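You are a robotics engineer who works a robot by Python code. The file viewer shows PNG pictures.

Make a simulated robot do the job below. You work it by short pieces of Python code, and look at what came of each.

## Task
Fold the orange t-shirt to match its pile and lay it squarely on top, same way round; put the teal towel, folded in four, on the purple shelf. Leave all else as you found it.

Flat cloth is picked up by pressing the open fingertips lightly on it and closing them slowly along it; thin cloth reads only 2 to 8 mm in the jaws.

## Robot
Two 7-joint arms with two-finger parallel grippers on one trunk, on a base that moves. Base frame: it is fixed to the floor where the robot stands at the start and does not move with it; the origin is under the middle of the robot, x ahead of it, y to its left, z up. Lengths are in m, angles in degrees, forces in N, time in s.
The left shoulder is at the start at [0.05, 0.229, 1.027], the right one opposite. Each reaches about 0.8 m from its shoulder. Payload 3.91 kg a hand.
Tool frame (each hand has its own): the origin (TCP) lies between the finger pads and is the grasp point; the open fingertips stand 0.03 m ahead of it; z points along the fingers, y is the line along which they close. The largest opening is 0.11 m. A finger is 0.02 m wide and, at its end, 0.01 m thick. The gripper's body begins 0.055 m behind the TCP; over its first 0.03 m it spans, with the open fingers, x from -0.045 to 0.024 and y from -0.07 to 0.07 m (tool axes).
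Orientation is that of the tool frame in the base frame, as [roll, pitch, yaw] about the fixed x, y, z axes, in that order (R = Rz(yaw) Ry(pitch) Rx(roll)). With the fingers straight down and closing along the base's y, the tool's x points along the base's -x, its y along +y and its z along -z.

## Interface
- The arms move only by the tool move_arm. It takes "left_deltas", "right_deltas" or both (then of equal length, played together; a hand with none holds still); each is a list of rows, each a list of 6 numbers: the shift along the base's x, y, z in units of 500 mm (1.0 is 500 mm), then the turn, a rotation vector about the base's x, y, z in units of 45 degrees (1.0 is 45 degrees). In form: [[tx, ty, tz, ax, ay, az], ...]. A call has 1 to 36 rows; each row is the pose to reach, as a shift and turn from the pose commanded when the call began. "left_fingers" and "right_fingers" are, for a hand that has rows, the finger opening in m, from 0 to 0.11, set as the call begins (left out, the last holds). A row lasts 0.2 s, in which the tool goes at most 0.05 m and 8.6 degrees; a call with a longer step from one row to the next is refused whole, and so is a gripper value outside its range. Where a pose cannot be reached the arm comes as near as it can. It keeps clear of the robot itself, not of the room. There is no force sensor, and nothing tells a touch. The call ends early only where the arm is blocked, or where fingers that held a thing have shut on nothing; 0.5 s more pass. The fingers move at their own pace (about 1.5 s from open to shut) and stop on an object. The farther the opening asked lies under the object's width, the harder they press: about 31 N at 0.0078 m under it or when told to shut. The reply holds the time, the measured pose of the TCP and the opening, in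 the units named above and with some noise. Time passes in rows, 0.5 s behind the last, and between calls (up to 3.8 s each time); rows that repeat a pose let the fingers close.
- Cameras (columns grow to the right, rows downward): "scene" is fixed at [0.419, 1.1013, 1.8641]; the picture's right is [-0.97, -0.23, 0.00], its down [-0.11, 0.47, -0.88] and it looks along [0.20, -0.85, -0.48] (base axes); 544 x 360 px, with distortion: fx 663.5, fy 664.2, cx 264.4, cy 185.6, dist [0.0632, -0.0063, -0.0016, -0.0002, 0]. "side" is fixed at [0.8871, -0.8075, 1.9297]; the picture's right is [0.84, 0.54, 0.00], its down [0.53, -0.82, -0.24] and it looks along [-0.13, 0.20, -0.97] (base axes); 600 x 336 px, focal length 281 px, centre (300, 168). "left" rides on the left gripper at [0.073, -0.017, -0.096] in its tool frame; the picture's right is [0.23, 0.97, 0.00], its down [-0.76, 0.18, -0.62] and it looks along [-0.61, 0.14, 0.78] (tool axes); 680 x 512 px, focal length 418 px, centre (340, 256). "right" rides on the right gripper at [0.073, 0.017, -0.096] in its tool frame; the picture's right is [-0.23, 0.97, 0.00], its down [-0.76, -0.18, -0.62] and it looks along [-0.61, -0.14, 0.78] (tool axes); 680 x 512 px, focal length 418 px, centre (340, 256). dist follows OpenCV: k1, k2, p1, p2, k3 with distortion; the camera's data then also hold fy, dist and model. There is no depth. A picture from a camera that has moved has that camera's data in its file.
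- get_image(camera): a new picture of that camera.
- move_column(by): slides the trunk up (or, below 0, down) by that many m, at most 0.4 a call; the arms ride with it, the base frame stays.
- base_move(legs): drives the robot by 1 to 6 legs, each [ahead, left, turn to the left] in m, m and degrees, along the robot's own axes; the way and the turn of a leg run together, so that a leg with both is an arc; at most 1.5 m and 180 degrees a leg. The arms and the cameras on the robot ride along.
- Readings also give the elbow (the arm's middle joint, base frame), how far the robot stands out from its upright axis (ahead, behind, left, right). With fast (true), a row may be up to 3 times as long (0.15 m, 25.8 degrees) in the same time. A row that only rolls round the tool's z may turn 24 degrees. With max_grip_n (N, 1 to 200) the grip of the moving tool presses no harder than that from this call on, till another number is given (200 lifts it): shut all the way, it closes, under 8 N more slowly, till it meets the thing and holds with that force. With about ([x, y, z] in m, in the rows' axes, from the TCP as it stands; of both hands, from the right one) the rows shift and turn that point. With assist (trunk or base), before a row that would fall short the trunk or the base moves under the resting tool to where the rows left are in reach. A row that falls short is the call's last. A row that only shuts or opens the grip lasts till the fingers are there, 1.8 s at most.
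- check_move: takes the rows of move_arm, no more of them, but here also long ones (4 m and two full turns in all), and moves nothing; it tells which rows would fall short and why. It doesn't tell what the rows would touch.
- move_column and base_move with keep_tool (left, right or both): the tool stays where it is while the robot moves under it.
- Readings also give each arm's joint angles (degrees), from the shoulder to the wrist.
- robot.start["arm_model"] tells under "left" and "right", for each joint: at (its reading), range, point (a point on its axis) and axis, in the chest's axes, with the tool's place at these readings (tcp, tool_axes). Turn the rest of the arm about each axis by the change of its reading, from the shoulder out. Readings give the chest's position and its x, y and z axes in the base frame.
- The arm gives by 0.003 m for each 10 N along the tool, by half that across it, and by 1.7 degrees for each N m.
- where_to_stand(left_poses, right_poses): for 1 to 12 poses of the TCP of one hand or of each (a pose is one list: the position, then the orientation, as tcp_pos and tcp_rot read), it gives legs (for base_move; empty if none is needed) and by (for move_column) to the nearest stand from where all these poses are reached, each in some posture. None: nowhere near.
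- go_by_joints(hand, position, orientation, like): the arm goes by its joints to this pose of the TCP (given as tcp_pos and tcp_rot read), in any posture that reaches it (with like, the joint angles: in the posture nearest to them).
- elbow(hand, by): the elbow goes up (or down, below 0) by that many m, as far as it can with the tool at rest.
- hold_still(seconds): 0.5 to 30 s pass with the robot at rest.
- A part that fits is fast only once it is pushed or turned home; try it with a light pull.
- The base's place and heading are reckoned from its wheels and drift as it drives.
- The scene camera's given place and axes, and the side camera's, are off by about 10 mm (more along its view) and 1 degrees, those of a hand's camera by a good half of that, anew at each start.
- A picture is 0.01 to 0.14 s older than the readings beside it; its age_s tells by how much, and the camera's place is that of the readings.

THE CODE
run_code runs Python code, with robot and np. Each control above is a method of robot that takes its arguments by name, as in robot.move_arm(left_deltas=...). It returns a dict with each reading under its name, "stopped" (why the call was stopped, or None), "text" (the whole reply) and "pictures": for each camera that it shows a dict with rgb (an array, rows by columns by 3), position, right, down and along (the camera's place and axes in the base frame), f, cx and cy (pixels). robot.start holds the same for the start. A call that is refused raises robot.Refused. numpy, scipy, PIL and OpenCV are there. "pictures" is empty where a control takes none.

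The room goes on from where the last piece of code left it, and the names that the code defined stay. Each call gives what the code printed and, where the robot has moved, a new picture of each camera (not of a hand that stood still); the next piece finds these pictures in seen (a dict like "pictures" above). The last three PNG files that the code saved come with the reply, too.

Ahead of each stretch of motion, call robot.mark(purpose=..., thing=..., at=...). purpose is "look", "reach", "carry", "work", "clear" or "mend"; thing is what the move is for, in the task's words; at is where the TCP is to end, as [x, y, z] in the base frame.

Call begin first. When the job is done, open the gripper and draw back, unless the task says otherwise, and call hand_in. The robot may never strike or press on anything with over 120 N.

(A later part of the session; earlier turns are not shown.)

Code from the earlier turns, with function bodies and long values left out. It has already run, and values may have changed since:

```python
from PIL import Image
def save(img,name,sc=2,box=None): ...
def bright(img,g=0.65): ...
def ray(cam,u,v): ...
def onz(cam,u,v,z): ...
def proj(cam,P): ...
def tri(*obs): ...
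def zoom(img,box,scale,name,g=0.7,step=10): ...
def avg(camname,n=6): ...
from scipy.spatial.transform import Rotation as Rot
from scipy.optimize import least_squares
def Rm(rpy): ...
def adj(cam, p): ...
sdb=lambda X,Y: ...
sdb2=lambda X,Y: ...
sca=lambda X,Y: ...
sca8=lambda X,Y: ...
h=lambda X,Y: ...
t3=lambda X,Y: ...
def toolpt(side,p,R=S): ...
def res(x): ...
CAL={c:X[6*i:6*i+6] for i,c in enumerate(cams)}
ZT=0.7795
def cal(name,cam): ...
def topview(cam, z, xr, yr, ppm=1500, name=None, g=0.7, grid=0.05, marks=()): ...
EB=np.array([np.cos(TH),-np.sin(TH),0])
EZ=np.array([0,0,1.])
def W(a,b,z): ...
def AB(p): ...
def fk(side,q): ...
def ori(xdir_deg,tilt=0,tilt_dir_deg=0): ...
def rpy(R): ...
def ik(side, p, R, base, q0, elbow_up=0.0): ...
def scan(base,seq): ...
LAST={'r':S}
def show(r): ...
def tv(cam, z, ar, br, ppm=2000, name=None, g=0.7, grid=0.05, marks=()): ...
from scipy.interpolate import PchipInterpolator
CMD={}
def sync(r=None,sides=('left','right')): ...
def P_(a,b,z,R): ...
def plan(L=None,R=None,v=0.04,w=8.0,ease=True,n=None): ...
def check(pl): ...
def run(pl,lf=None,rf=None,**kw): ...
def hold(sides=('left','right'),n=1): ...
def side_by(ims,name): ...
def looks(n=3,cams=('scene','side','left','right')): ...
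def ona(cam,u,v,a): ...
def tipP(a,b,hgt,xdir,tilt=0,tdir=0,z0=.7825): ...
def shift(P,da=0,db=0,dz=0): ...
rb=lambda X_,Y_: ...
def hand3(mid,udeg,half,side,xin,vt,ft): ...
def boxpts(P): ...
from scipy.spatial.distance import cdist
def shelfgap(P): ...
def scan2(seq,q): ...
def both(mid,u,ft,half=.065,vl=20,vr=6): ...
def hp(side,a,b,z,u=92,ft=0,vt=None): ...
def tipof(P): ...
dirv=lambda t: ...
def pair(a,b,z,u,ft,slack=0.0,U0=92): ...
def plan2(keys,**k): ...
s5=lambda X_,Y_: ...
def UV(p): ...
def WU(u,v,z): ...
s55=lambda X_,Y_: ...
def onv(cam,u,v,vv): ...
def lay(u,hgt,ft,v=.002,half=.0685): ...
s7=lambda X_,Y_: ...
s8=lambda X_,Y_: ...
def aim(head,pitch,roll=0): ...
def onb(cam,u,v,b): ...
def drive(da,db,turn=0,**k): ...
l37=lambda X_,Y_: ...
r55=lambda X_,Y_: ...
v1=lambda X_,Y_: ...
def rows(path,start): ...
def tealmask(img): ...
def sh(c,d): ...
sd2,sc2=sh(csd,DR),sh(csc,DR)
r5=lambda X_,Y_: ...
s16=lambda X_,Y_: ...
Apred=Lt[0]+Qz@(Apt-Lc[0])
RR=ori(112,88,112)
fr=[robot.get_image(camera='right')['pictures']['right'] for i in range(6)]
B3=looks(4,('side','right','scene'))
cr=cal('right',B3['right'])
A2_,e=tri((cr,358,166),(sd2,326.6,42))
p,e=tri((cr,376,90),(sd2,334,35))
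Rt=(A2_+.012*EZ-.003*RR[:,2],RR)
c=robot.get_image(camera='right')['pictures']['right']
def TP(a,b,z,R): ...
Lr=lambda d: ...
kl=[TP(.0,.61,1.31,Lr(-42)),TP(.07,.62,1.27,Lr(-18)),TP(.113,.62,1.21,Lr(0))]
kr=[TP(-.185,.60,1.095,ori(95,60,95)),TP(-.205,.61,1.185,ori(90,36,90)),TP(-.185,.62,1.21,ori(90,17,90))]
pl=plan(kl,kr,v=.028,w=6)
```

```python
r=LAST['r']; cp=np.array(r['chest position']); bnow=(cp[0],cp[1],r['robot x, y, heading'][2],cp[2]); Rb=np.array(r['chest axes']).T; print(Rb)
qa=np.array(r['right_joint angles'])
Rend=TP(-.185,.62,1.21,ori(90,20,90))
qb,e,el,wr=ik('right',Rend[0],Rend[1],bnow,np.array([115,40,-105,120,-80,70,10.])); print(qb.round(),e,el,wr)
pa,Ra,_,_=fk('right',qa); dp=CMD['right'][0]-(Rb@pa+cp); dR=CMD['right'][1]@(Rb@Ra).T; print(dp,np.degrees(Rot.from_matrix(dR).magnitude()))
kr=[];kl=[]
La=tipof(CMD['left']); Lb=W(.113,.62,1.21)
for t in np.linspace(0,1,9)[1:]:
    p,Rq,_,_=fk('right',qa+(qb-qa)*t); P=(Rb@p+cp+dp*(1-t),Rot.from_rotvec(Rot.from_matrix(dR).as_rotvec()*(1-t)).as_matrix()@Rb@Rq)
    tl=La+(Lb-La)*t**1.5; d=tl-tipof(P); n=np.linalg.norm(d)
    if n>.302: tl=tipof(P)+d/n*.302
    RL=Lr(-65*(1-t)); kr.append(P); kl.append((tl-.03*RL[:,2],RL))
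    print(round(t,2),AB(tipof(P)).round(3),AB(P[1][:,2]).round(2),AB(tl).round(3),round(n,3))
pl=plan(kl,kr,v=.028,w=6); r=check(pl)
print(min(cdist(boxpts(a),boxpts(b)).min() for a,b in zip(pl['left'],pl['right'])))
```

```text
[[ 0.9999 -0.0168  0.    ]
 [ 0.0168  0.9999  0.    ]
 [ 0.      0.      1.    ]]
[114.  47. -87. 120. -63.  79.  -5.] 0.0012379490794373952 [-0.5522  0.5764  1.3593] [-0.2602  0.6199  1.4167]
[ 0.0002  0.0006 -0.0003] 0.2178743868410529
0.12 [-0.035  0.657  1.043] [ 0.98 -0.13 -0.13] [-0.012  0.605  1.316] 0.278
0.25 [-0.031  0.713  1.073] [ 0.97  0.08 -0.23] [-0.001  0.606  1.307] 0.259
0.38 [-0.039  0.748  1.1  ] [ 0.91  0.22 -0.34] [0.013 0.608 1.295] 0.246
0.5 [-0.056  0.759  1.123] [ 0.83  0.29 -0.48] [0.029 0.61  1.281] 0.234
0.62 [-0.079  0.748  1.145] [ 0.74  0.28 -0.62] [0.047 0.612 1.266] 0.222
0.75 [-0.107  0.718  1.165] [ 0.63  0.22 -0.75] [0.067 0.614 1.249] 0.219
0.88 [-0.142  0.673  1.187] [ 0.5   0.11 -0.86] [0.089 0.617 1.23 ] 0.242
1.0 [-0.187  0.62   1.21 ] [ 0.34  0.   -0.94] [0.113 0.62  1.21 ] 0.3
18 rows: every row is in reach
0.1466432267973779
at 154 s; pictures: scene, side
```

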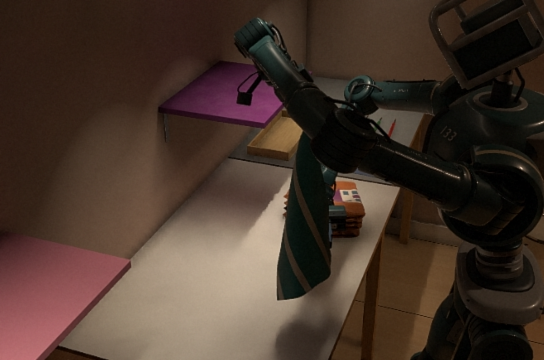

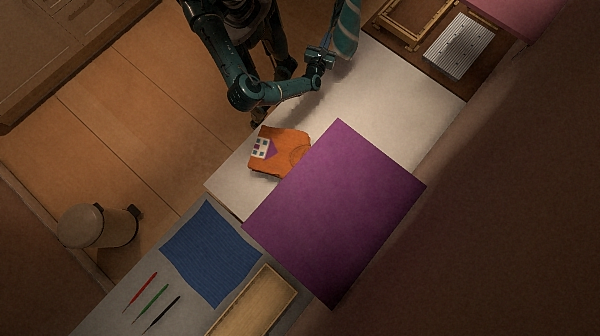

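```python
Ra0=tipof(CMD['right'])
arc=PchipInterpolator([0,.35,.7,1],np.array([Ra0,W(-.155,.60,1.08),W(-.195,.61,1.175),W(-.185,.62,1.21)]))
larc=PchipInterpolator([0,.35,.7,1],np.array([La,W(.01,.61,1.315),W(.07,.62,1.275),W(.113,.62,1.21)]))
kr=[];kl=[];q=qa.copy()
for t in np.linspace(0,1,11)[1:]:
    ql=qa+(qb-qa)*t; yw=dirv(22*(1-t))*np.sign(CMD['right'][1][:,1]@dirv(22))
    def f(q):
        p,Rq,_,_=fk('right',q); p=Rb@p+cp; Rq=Rb@Rq
        return np.r_[(p+.03*Rq[:,2]-arc(t))*1000,(Rq[:,1]-yw)*8,(q-ql)*np.array([.05,.05,.05,.03,.3,.5,.05])]
    q=least_squares(f,q).x
    p,Rq,_,_=fk('right',q); P=(Rb@p+cp,Rb@Rq)
    if t==1: P=Rend
    RL=Lr(-65*(1-t)); kr.append(P); kl.append((larc(t)-.03*RL[:,2],RL))
    print(round(t,1),q.round(),AB(tipof(P)).round(3),'z',AB(P[1][:,2]).round(2),'y',AB(P[1][:,1]).round(2),round(np.linalg.norm(tipof(P)-larc(t)),3))
pl=plan(kl,kr,v=.028,w=6); r=check(pl)
print(min(shelfgap(x) for x in pl['right']))
```

```text
0.1 [  93.   41. -134.  112. -143.  -33.   28.] [-0.092  0.592  1.03 ] z [ 0.95 -0.25 -0.2 ] y [0.26 0.97 0.01] 0.301
0.2 [ 105.   48. -140.  124. -135.  -20.   22.] [-0.122  0.595  1.048] z [ 0.94 -0.11 -0.33] y [0.13 0.99 0.05] 0.295
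0.3 [ 113.   56. -142.  134. -126.   -8.   14.] [-0.146  0.599  1.069] z [ 0.91  0.03 -0.42] y [0.02 0.99 0.1 ] 0.29
0.4 [ 110.   67. -132.  140. -116.    5.    5.] [-0.163  0.601  1.092] z [ 0.89  0.14 -0.44] y [-0.1   0.99  0.13] 0.284
0.5 [ 105.   75. -117.  145. -107.   18.   -1.] [-0.179  0.604  1.122] z [ 0.86  0.22 -0.47] y [-0.16  0.97  0.16] 0.279
0.6 [ 106.   77. -106.  146.  -97.   30.   -2.] [-0.19   0.608  1.152] z [ 0.8   0.25 -0.54] y [-0.18  0.97  0.19] 0.279
0.7 [108.  73. -96. 144. -88.  42.  -2.] [-0.195  0.61   1.175] z [ 0.73  0.25 -0.63] y [-0.15  0.97  0.21] 0.283
0.8 [108.  67. -88. 139. -79.  55.  -3.] [-0.194  0.613  1.19 ] z [ 0.65  0.2  -0.74] y [-0.1   0.98  0.18] 0.287
0.9 [109.  58. -84. 131. -71.  67.  -5.] [-0.192  0.616  1.202] z [ 0.53  0.11 -0.84] y [-0.04  0.99  0.11] 0.293
1.0 [114.  46. -87. 120. -63.  79.  -5.] [-0.185  0.62   1.21 ] z [ 0.34  0.   -0.94] y [-0.  1. -0.] 0.298
18 rows: right hand would fall short: row 9, 10, 11 (row 9: joint 3, 4 at its end (1 is at the shoulder); short by 0.004 m and 1.0 degrees; another posture of the arm reaches the last pose; with assist the robot looks for a place from which the rows are in reach)
0.1337989268819686
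at 154 s; pictures: scene, side
```

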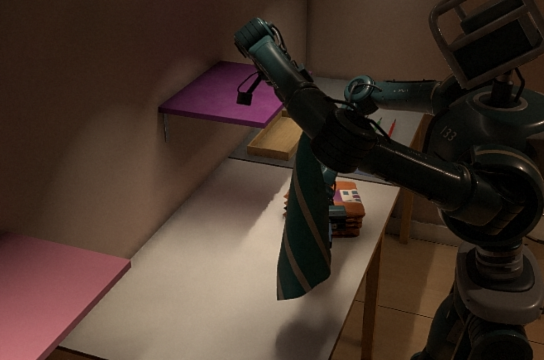

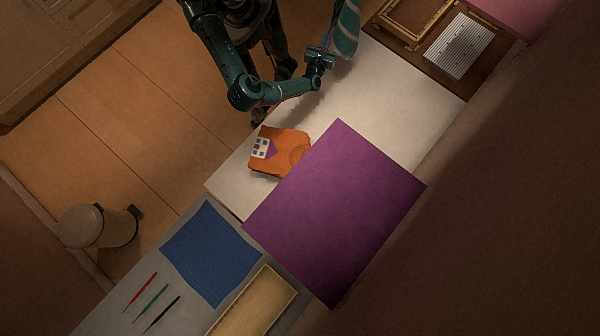

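```python
Rend=TP(-.155,.68,1.21,ori(90,20,90))
qb,e,el,wr=ik('right',Rend[0],Rend[1],bnow,qb)
arc=PchipInterpolator([0,.35,.7,1],np.array([Ra0,W(-.128,.64,1.08),W(-.165,.672,1.175),W(-.155,.68,1.21)]))
larc=PchipInterpolator([0,.35,.7,1],np.array([La,W(.04,.645,1.315),W(.10,.672,1.275),W(.143,.68,1.21)]))
kr=[];kl=[];q=qa.copy()
for t in np.linspace(0,1,11)[1:]:
    ql=qa+(qb-qa)*t; yw=dirv(22*(1-t))*np.sign(CMD['right'][1][:,1]@dirv(22))
    def f(q):
        p,Rq,_,_=fk('right',q); p=Rb@p+cp; Rq=Rb@Rq
        return np.r_[(p+.03*Rq[:,2]-arc(t))*1000,(Rq[:,1]-yw)*8,(q-ql)*np.array([.05,.05,.05,.03,.3,.5,.05])]
    q=least_squares(f,q).x
    p,Rq,_,_=fk('right',q); P=(Rb@p+cp,Rb@Rq)
    if t==1: P=Rend
    RL=Lr(-65*(1-t)); kr.append(P); kl.append((larc(t)-.03*RL[:,2],RL))
    print(round(t,1),q.round(),round(np.linalg.norm(tipof(P)-larc(t)),3))
pl=plan(kl,kr,v=.026,w=6); r=check(pl)
print(min(shelfgap(shift(x,.012,-.012)) for x in pl['right']))
if 'every row' in r['text']:
    robot.mark(purpose='work',thing='teal towel',at=Rend[0].tolist())
    r=run(pl)
```

```text
0.1 [  93.   39. -133.  110. -143.  -33.   30.] 0.301
0.2 [ 103.   44. -137.  119. -135.  -20.   25.] 0.295
0.3 [ 109.   50. -136.  126. -126.   -8.   18.] 0.29
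0.4 [ 109.   57. -128.  131. -117.    5.   10.] 0.287
0.5 [ 107.   63. -116.  134. -107.   17.    4.] 0.282
0.6 [ 105.   64. -105.  135.  -98.   30.   -1.] 0.28
0.7 [105.  62. -95. 131. -89.  42.  -5.] 0.283
0.8 [105.  57. -88. 125. -80.  55.  -8.] 0.287
0.9 [107.  49. -86. 117. -72.  67. -11.] 0.293
1.0 [112.  39. -90. 105. -65.  79. -13.] 0.298
18 rows: every row is in reach
0.1452250798993097
t 158.1 stopped None base [0.2273, -0.1907, 1.2] chest [0.2264, -0.1923, 1.2668]
  left ab [0.1591 0.6798 1.2346] rot [179.9, 35.0, 81.6] w 0.004 q [117.8, 56.3, -107.7, 85.8, -42.3, 85.1, 109.3] el [0.35 0.39 1.35]
  right ab [-0.1655  0.6801  1.2384] rot [179.9, -19.9, 81.8] w 0.0025 q [136.8, 33.0, -120.7, 105.3, -45.0, 62.0, -25.2] el [-0.5   0.55  1.46]
  err left [-0.4 -1.1  0. ] mm 0.2 deg
  err right [ 0.  -0.3  0.2] mm 0.2 deg
at 158 s; pictures: scene, right, left, side
```

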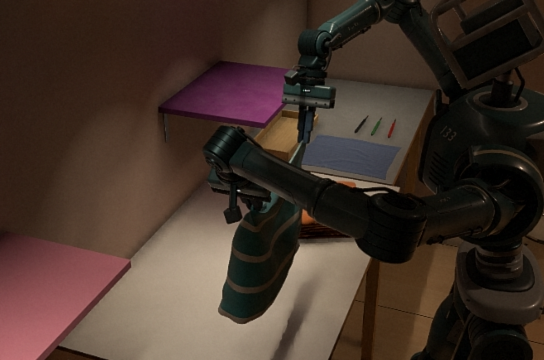

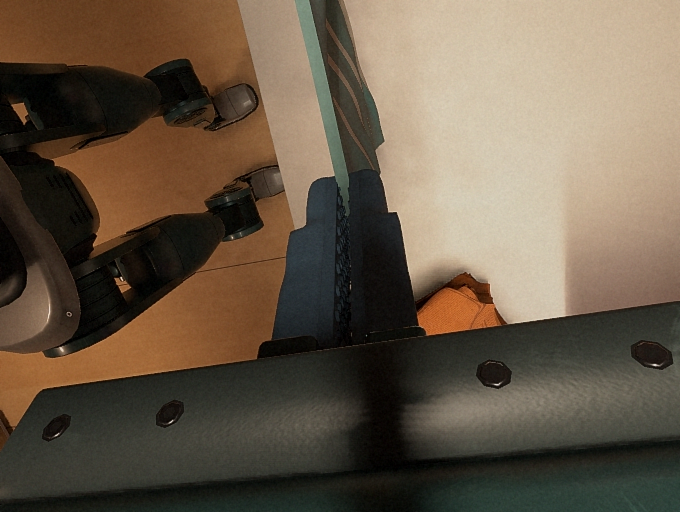

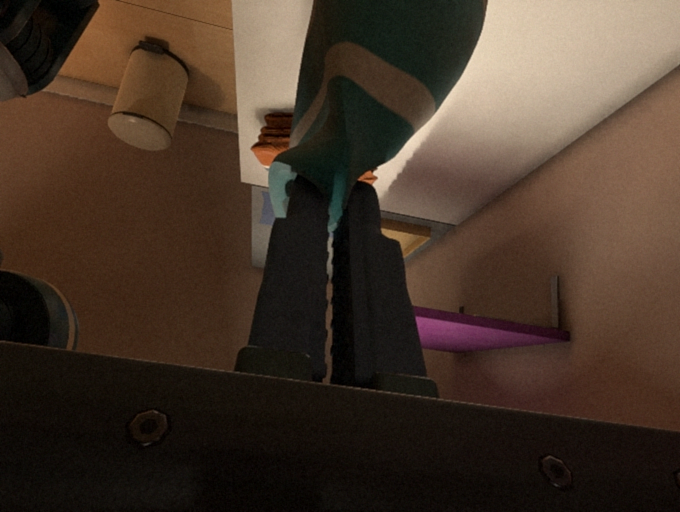

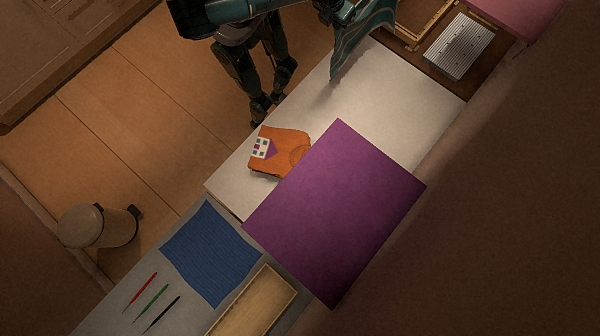

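```python
for i in range(3): robot.get_image(camera='side')
B4=looks(4); 
zoom(B4['scene']['rgb'],(190,110,350,340),5.5,'a.png',g=.45); zoom(B4['side']['rgb'],(310,0,420,95),12,'b.png',g=.5,step=5)
side_by([Image.fromarray(bright(B4['left']['rgb'],.45)).crop((220,0,520,280)).resize((900,840),Image.BICUBIC),Image.fromarray(bright(B4['right']['rgb'],.5)).crop((240,0,460,280)).resize((660,840),Image.BICUBIC)],'c.png')
```

```text
at 161 s; pictures: a.png, b.png, c.png
```

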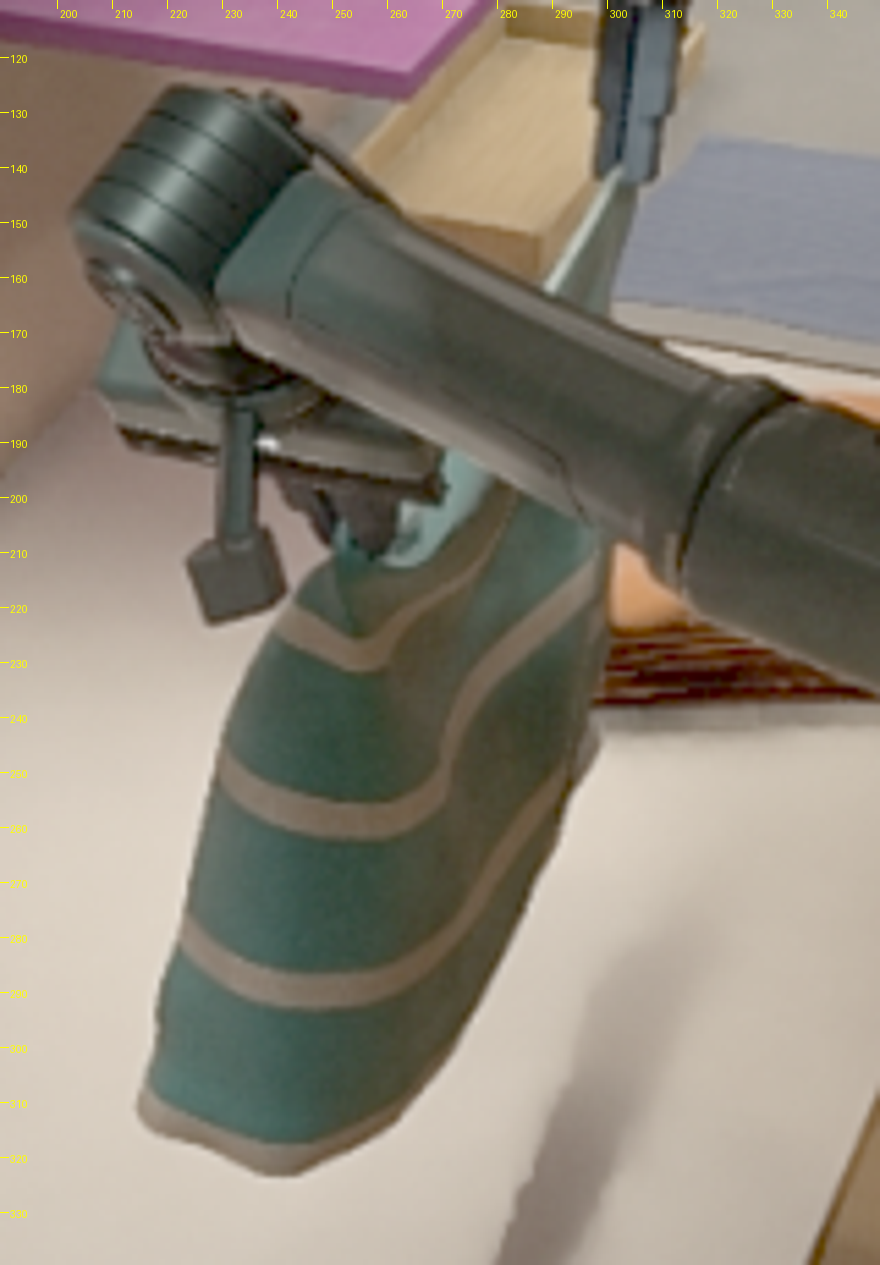

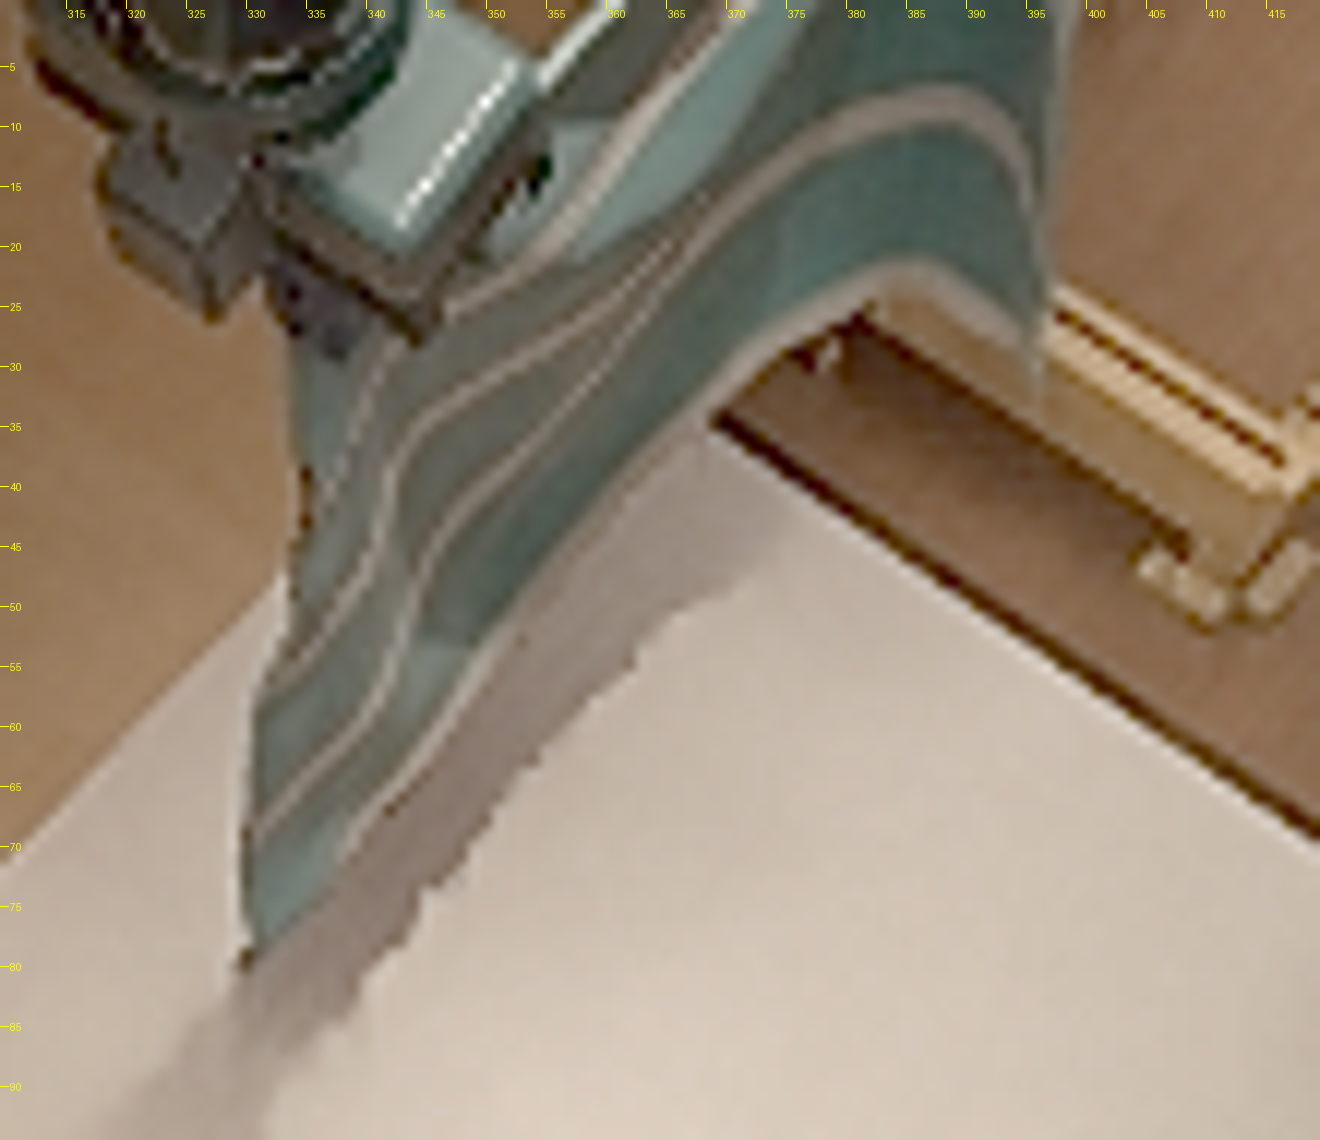

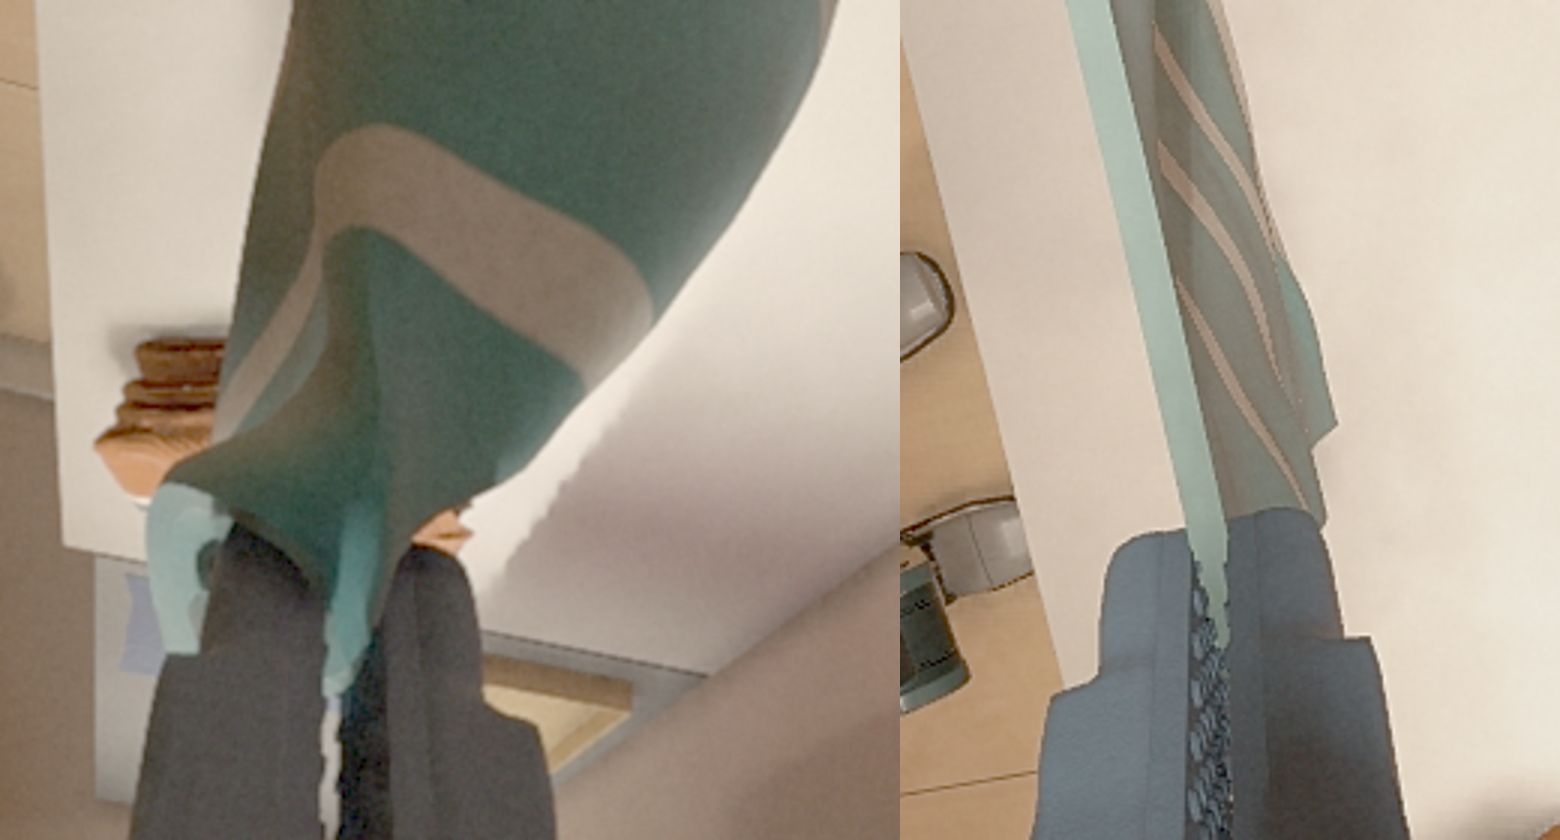

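```python
sA=lambda X_,Y_:(190+X_/5.5,110+Y_/5.5); sB=lambda X_,Y_:(310+X_/12,Y_/12)
C_,e=tri((sc2,*sA(602,740)),(sd2,*sB(250,965))); print('right low',AB(C_),e)
D_,e=tri((sc2,*sA(140,1110)),(sd2,*sB(1040,415))); print('left low',AB(D_),e,np.linalg.norm(D_-C_))
p,e=tri((sc2,*sA(285,1177)),(sd2,*sB(910,295))); print('low bend',AB(p),e)
def fl(b,hgt,ft,al=.143,ar=-.155,z0=.7825):
    Q=Rot.from_rotvec(np.cross(-EZ,EB)*np.radians(ft)).as_matrix()
    return TP(al,b,z0+hgt,Q@ori(90,30,-90)),TP(ar,b,z0+hgt,Q@ori(90,15,90))
kk=[fl(.83,.40,25),fl(.955,.365,42),fl(.95,.335,42),fl(.90,.295,40),fl(.80,.21,36),fl(.70,.11,32),fl(.635,.045,30),fl(.605,.016,30)]
pl=plan2(kk,v=.03,w=6); r=check(pl)
print(min(shelfgap(shift(x,.012,-.012)) for x in pl['right']))
print(max(AB(x)[0] for P in pl['left'] for x in boxpts(P) if AB(x)[1]>.85 and 1.07<x[2]<1.15))
```

```text
right low [-0.158   0.6872  0.9261] [0.002003880858299676, 0.0020038808582997537]
left low [0.1653 0.7651 0.9447] [0.0008277003157365345, 0.0008277003157365619] 0.33305698947024664
low bend [0.1779 0.701  0.9413] [0.0021624041898898497, 0.0021624041898899997]
27 rows: right hand would fall short: row 26, 27 (row 26: joint 3, 5 at its end (1 is at the shoulder); short by 0.013 m and 1.0 degrees; another posture of the arm reaches the last pose; with assist the robot looks for a place from which the rows are in reach)
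0.12084840636507227
0.29927241335952165
at 161 s; pictures: scene, side
```

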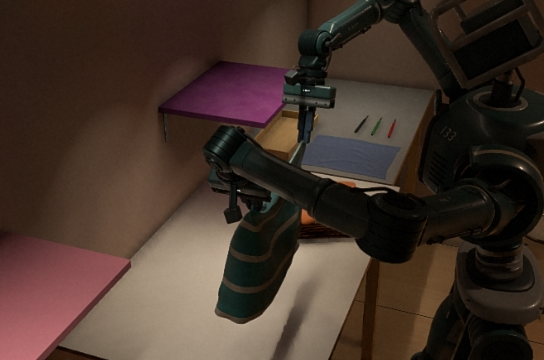

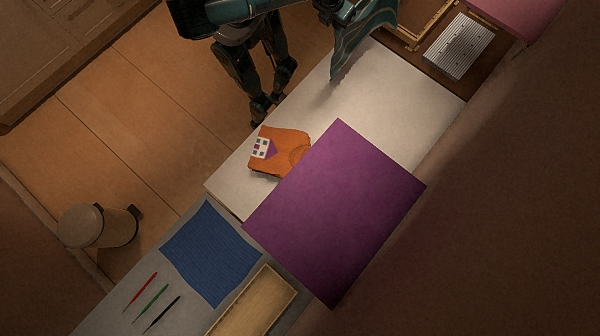

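```python
def fl(b,hgt,ft,al=.078,ar=-.220,z0=.7825):
    Q=Rot.from_rotvec(np.cross(-EZ,EB)*np.radians(ft)).as_matrix()
    return TP(al,b,z0+hgt,Q@ori(90,28,-90)),TP(ar,b,z0+hgt,Q@ori(90,10,90))
kk1=[fl(.82,.36,24,.11,-.188),fl(.925,.315,38),fl(.92,.288,38),fl(.875,.255,36),fl(.79,.185,32)]
kk2=[fl(.705,.105,27),fl(.645,.045,24),fl(.615,.016,22)]
pl=plan2(kk1+kk2,v=.03,w=6); r=check(pl)
print(min(shelfgap(shift(x,.012,-.012)) for x in pl['right']))
if 'every row' in r['text']:
    robot.mark(purpose='work',thing='teal towel',at=kk2[-1][0][0].tolist())
    r=run(plan2(kk1[:2],v=.03,w=6))
    r=run(plan2(kk1[2:],v=.022,w=6))
    B5=looks(2,('scene','side')); zoom(B5['scene']['rgb'],(120,160,380,360),5,'a.png',g=.5); zoom(B5['side']['rgb'],(290,20,450,160),8,'b.png',g=.55)
```

```text
25 rows: every row is in reach
0.0667518093858901
t 163.7 stopped None base [0.2273, -0.1907, 1.2] chest [0.2266, -0.1922, 1.2668]
  left ab [0.0915 0.9082 1.1175] rot [138.7, 21.9, 64.2] w 0.004 q [94.6, 30.3, -103.2, 59.1, -57.2, 41.7, 87.4] el [0.26 0.52 1.28]
  right ab [-0.2255  0.9073  1.1213] rot [141.9, -8.0, 88.4] w 0.0025 q [112.7, 31.5, -124.1, 86.8, -102.5, 43.7, -19.5] el [-0.48  0.61  1.36]
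  err left [-0.6 -0.5 -0.9] mm 0.4 deg
  err right [ 0.4 -0.3  0.5] mm 0.5 deg
t 166.8 stopped None base [0.2273, -0.1907, 1.2] chest [0.2269, -0.1922, 1.2651]
  left ab [0.0914 0.7759 0.9897] rot [145.1, 23.5, 66.2] w 0.004 q [94.1, 45.3, -120.6, 91.1, -69.7, 22.4, 103.2] el [0.32 0.46 1.27]
  right ab [-0.2251  0.7749  0.9923] rot [147.6, -8.3, 87.1] w 0.0025 q [100.8, 37.6, -125.6, 111.5, -131.6, 50.7, 11.1] el [-0.51  0.62  1.3 ]
  err left [-0.2 -0.7 -0.3] mm 0.4 deg
  err right [ 0.6  0.  -0.3] mm 0.2 deg
at 167 s; pictures: scene, right, left, side, a.png, b.png
```

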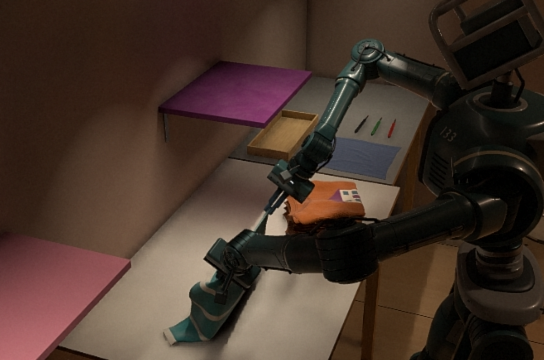

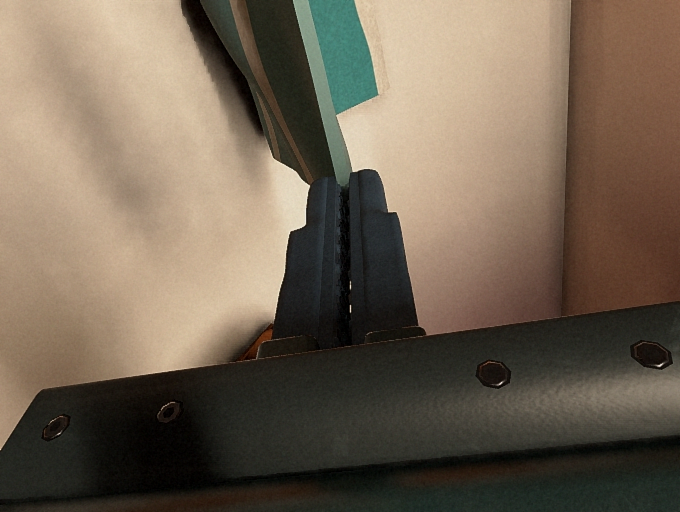

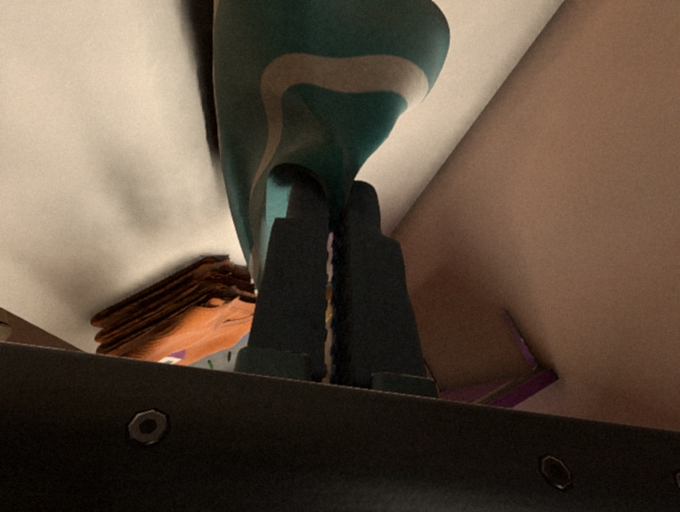

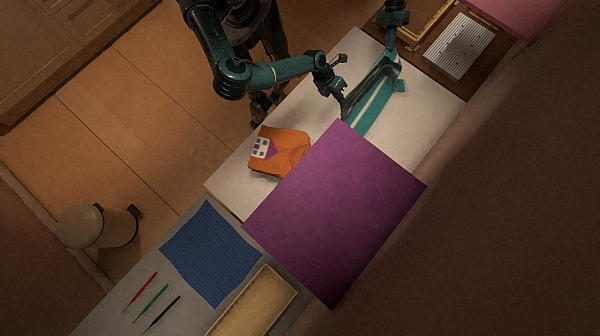

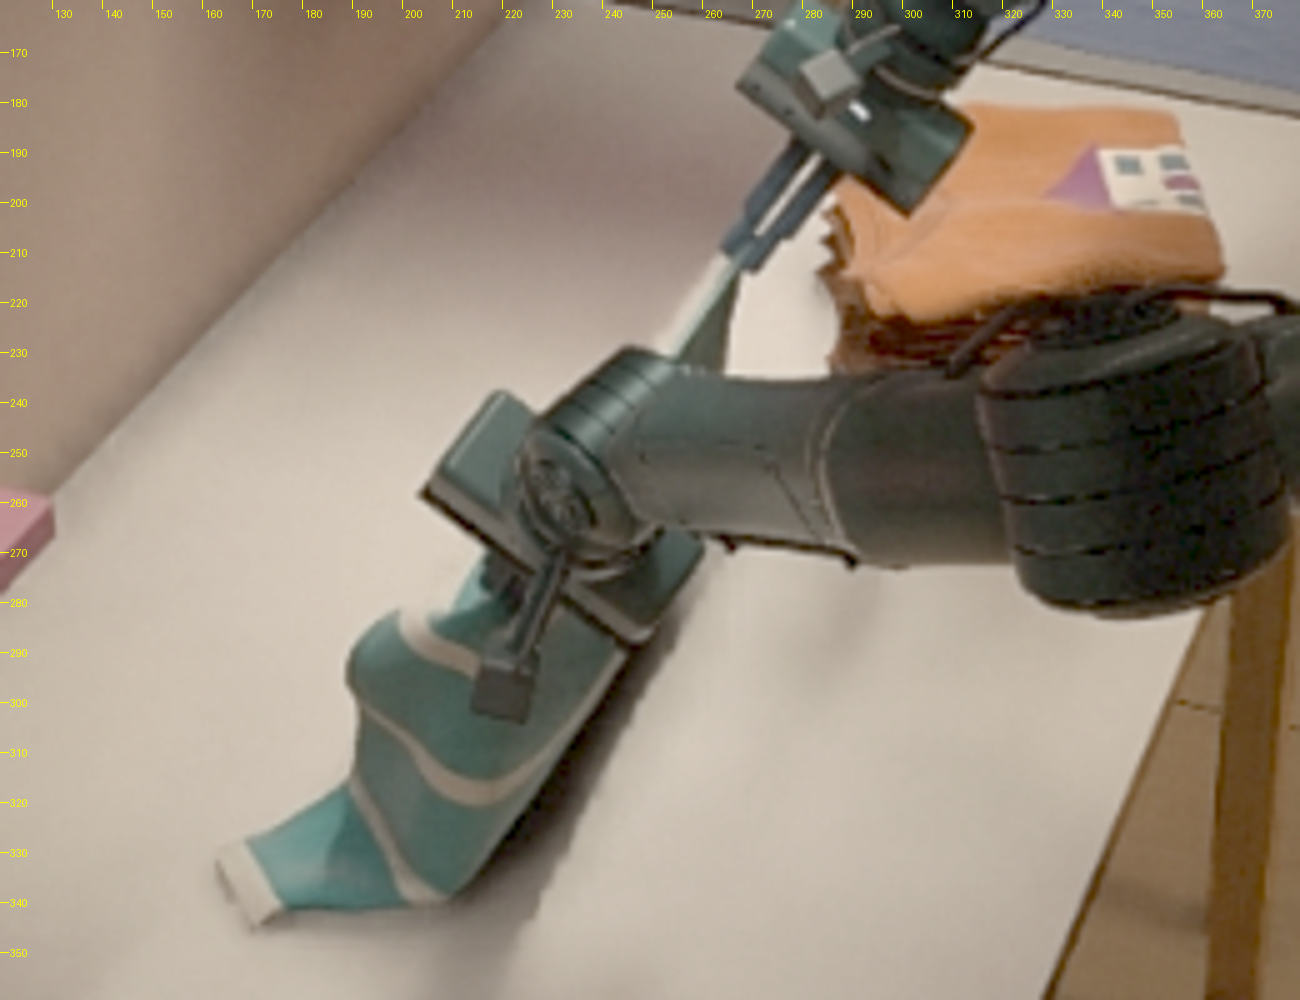

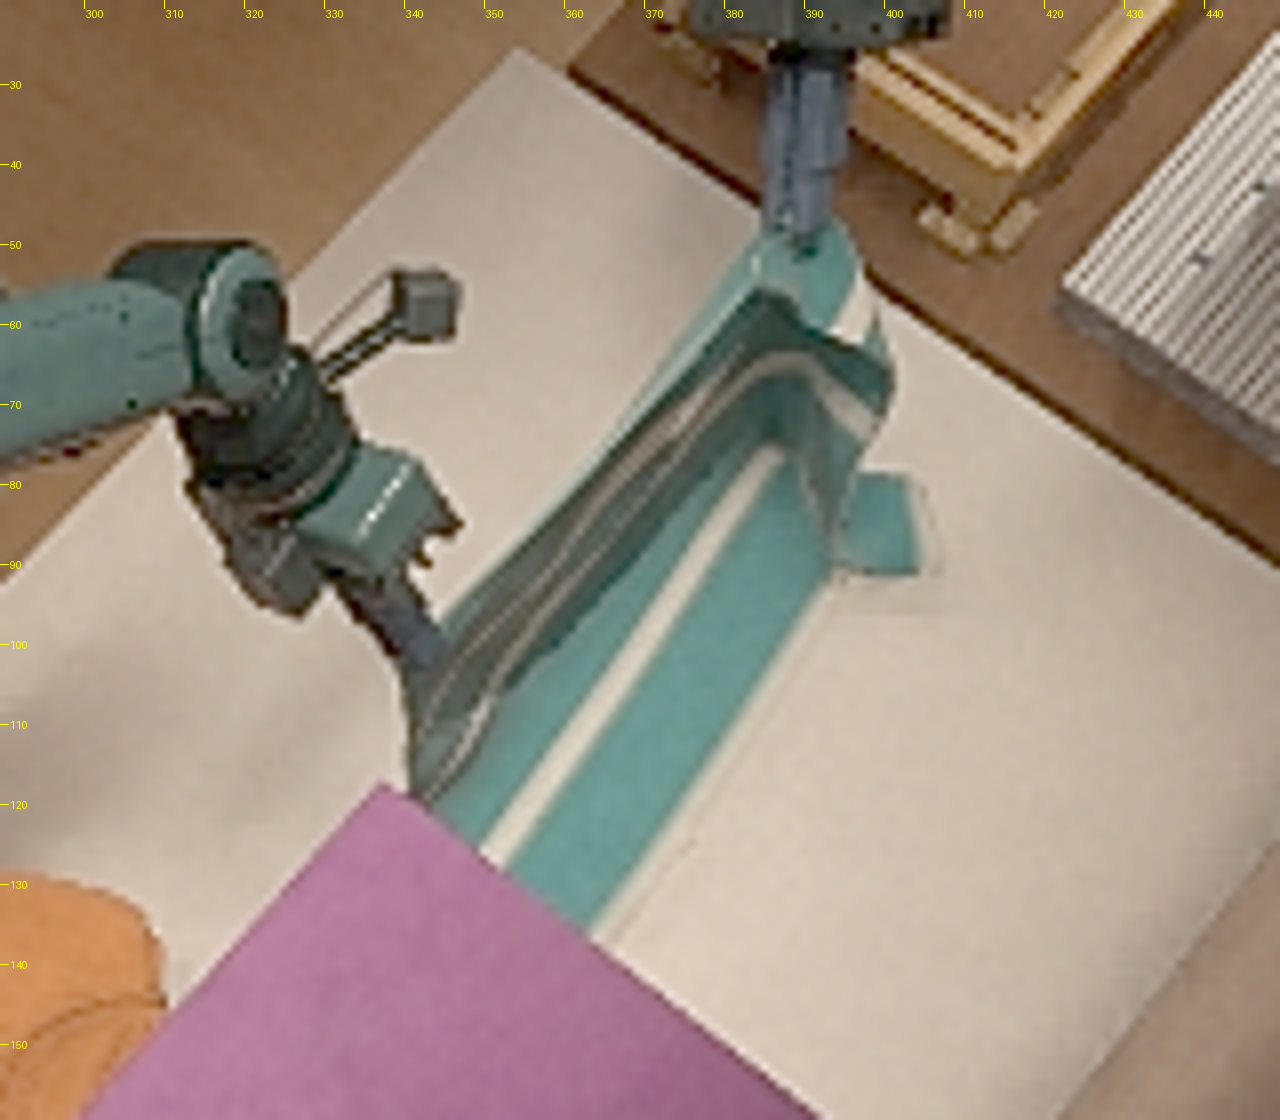

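```python
robot.mark(purpose='carry',thing='teal towel',at=list(map(float,kk2[-1][1][0])))
r=run(plan2(kk2,v=.022,w=6))
L=looks(3)
tv(sd2 if False else cal('side',L['side']),ZT,(-.40,.30),(.50,1.02),1300,'a.png')
Image.fromarray(bright(L['left']['rgb'],.7)).save('b.png');Image.fromarray(bright(L['right']['rgb'],.7)).save('c.png')
```

```text
t 170.4 stopped None base [0.2273, -0.1907, 1.2] chest [0.2268, -0.1923, 1.266]
  left ab [0.0915 0.6054 0.8231] rot [155.3, 25.8, 70.7] w 0.004 q [66.1, 55.7, -117.4, 102.5, -114.6, 14.3, 132.3] el [0.35 0.39 1.18]
  right ab [-0.2255  0.6043  0.8261] rot [157.6, -9.3, 85.8] w 0.0025 q [69.6, 35.1, -126.4, 117.2, -160.6, 59.9, 31.4] el [-0.5   0.6   1.16]
  err left [ 0.3 -0.6  0. ] mm 0.2 deg
  err right [ 0.3 -0.3  0.2] mm 0.2 deg
at 170 s; pictures: scene, right, left, side, a.png, b.png, c.png
```

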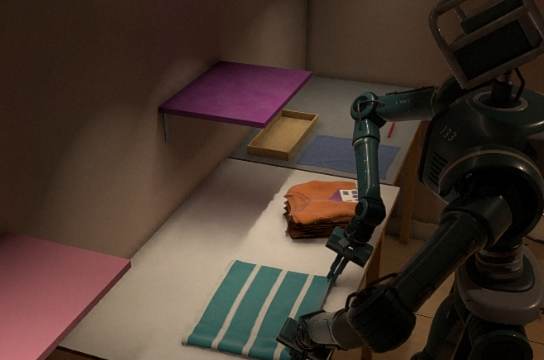

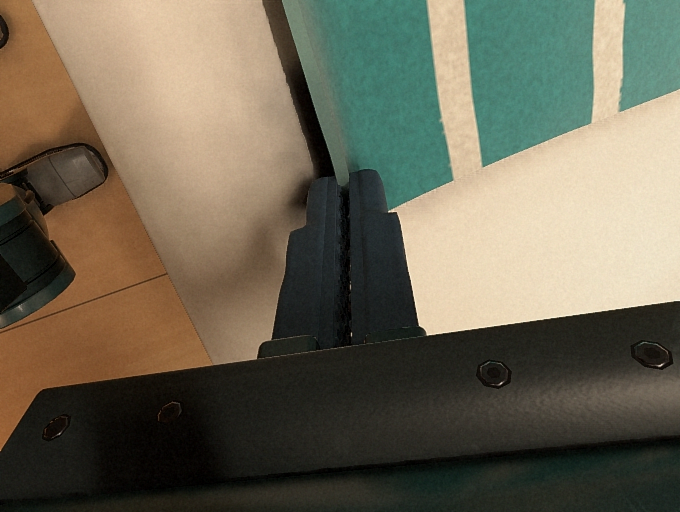

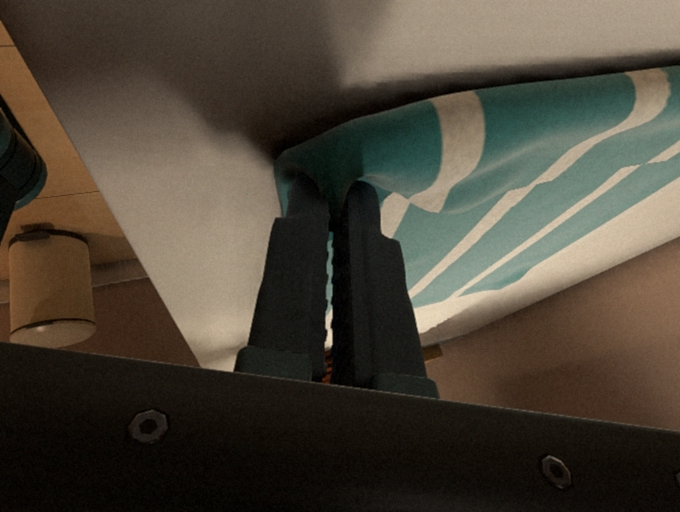

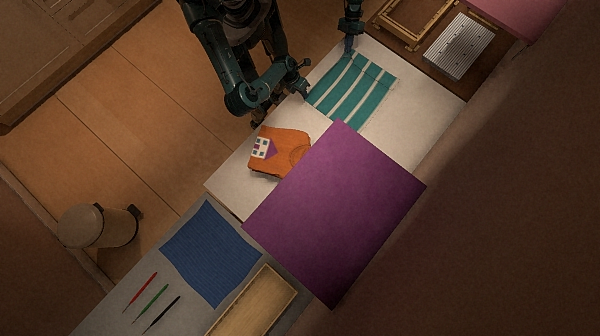

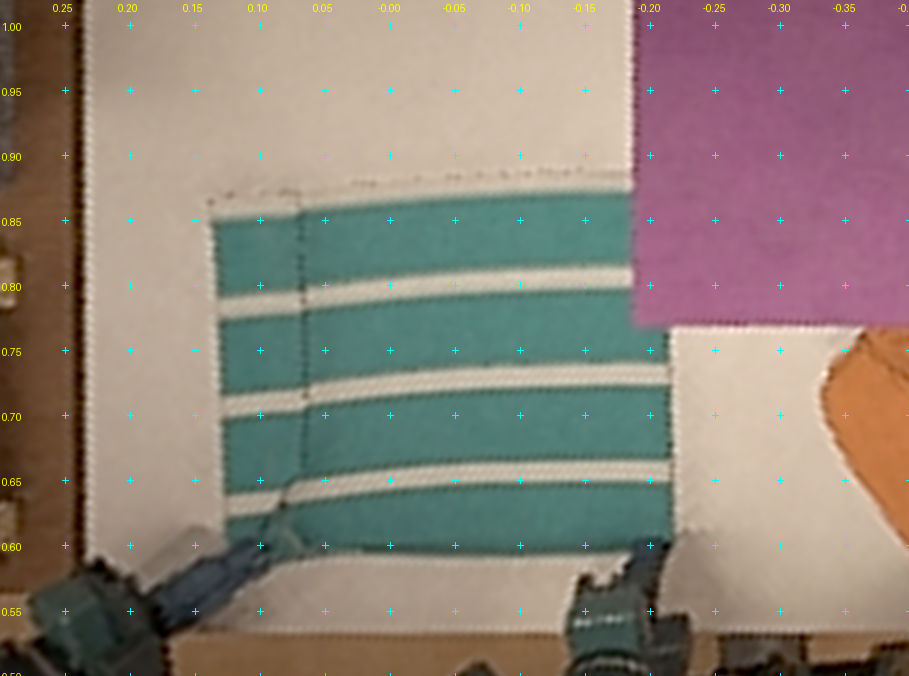

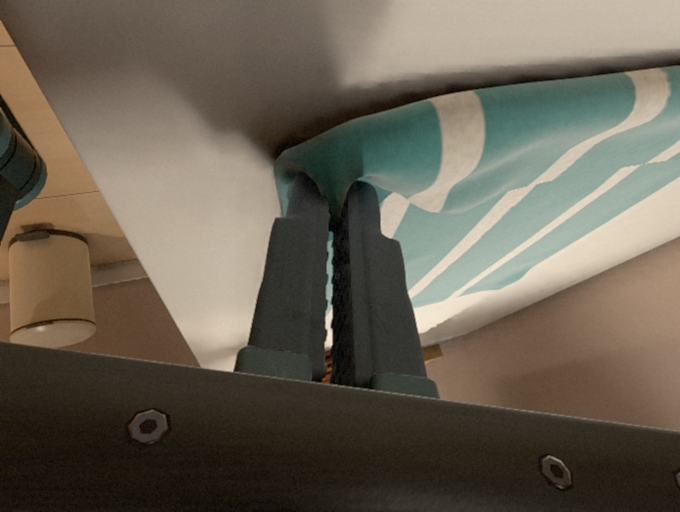

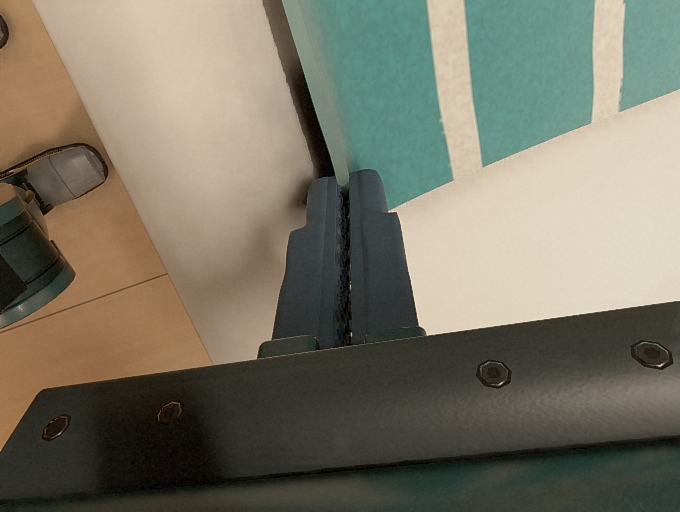

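```python
L=looks(5)
print(LAST['r']['t'])
zoom(L['scene']['rgb'],(170,240,370,360),5,'a.png',g=.6,step=20)
zoom(L['side']['rgb'],(290,20,410,140),8,'b.png',g=.6,step=20)
zoom(L['left']['rgb'],(240,40,680,360),2.4,'c.png',g=.55,step=40)
print(CAL.keys())
```

```text
170.4
dict_keys(['scene', 'side', 'left', 'right'])
at 170 s; pictures: a.png, b.png, c.png
```

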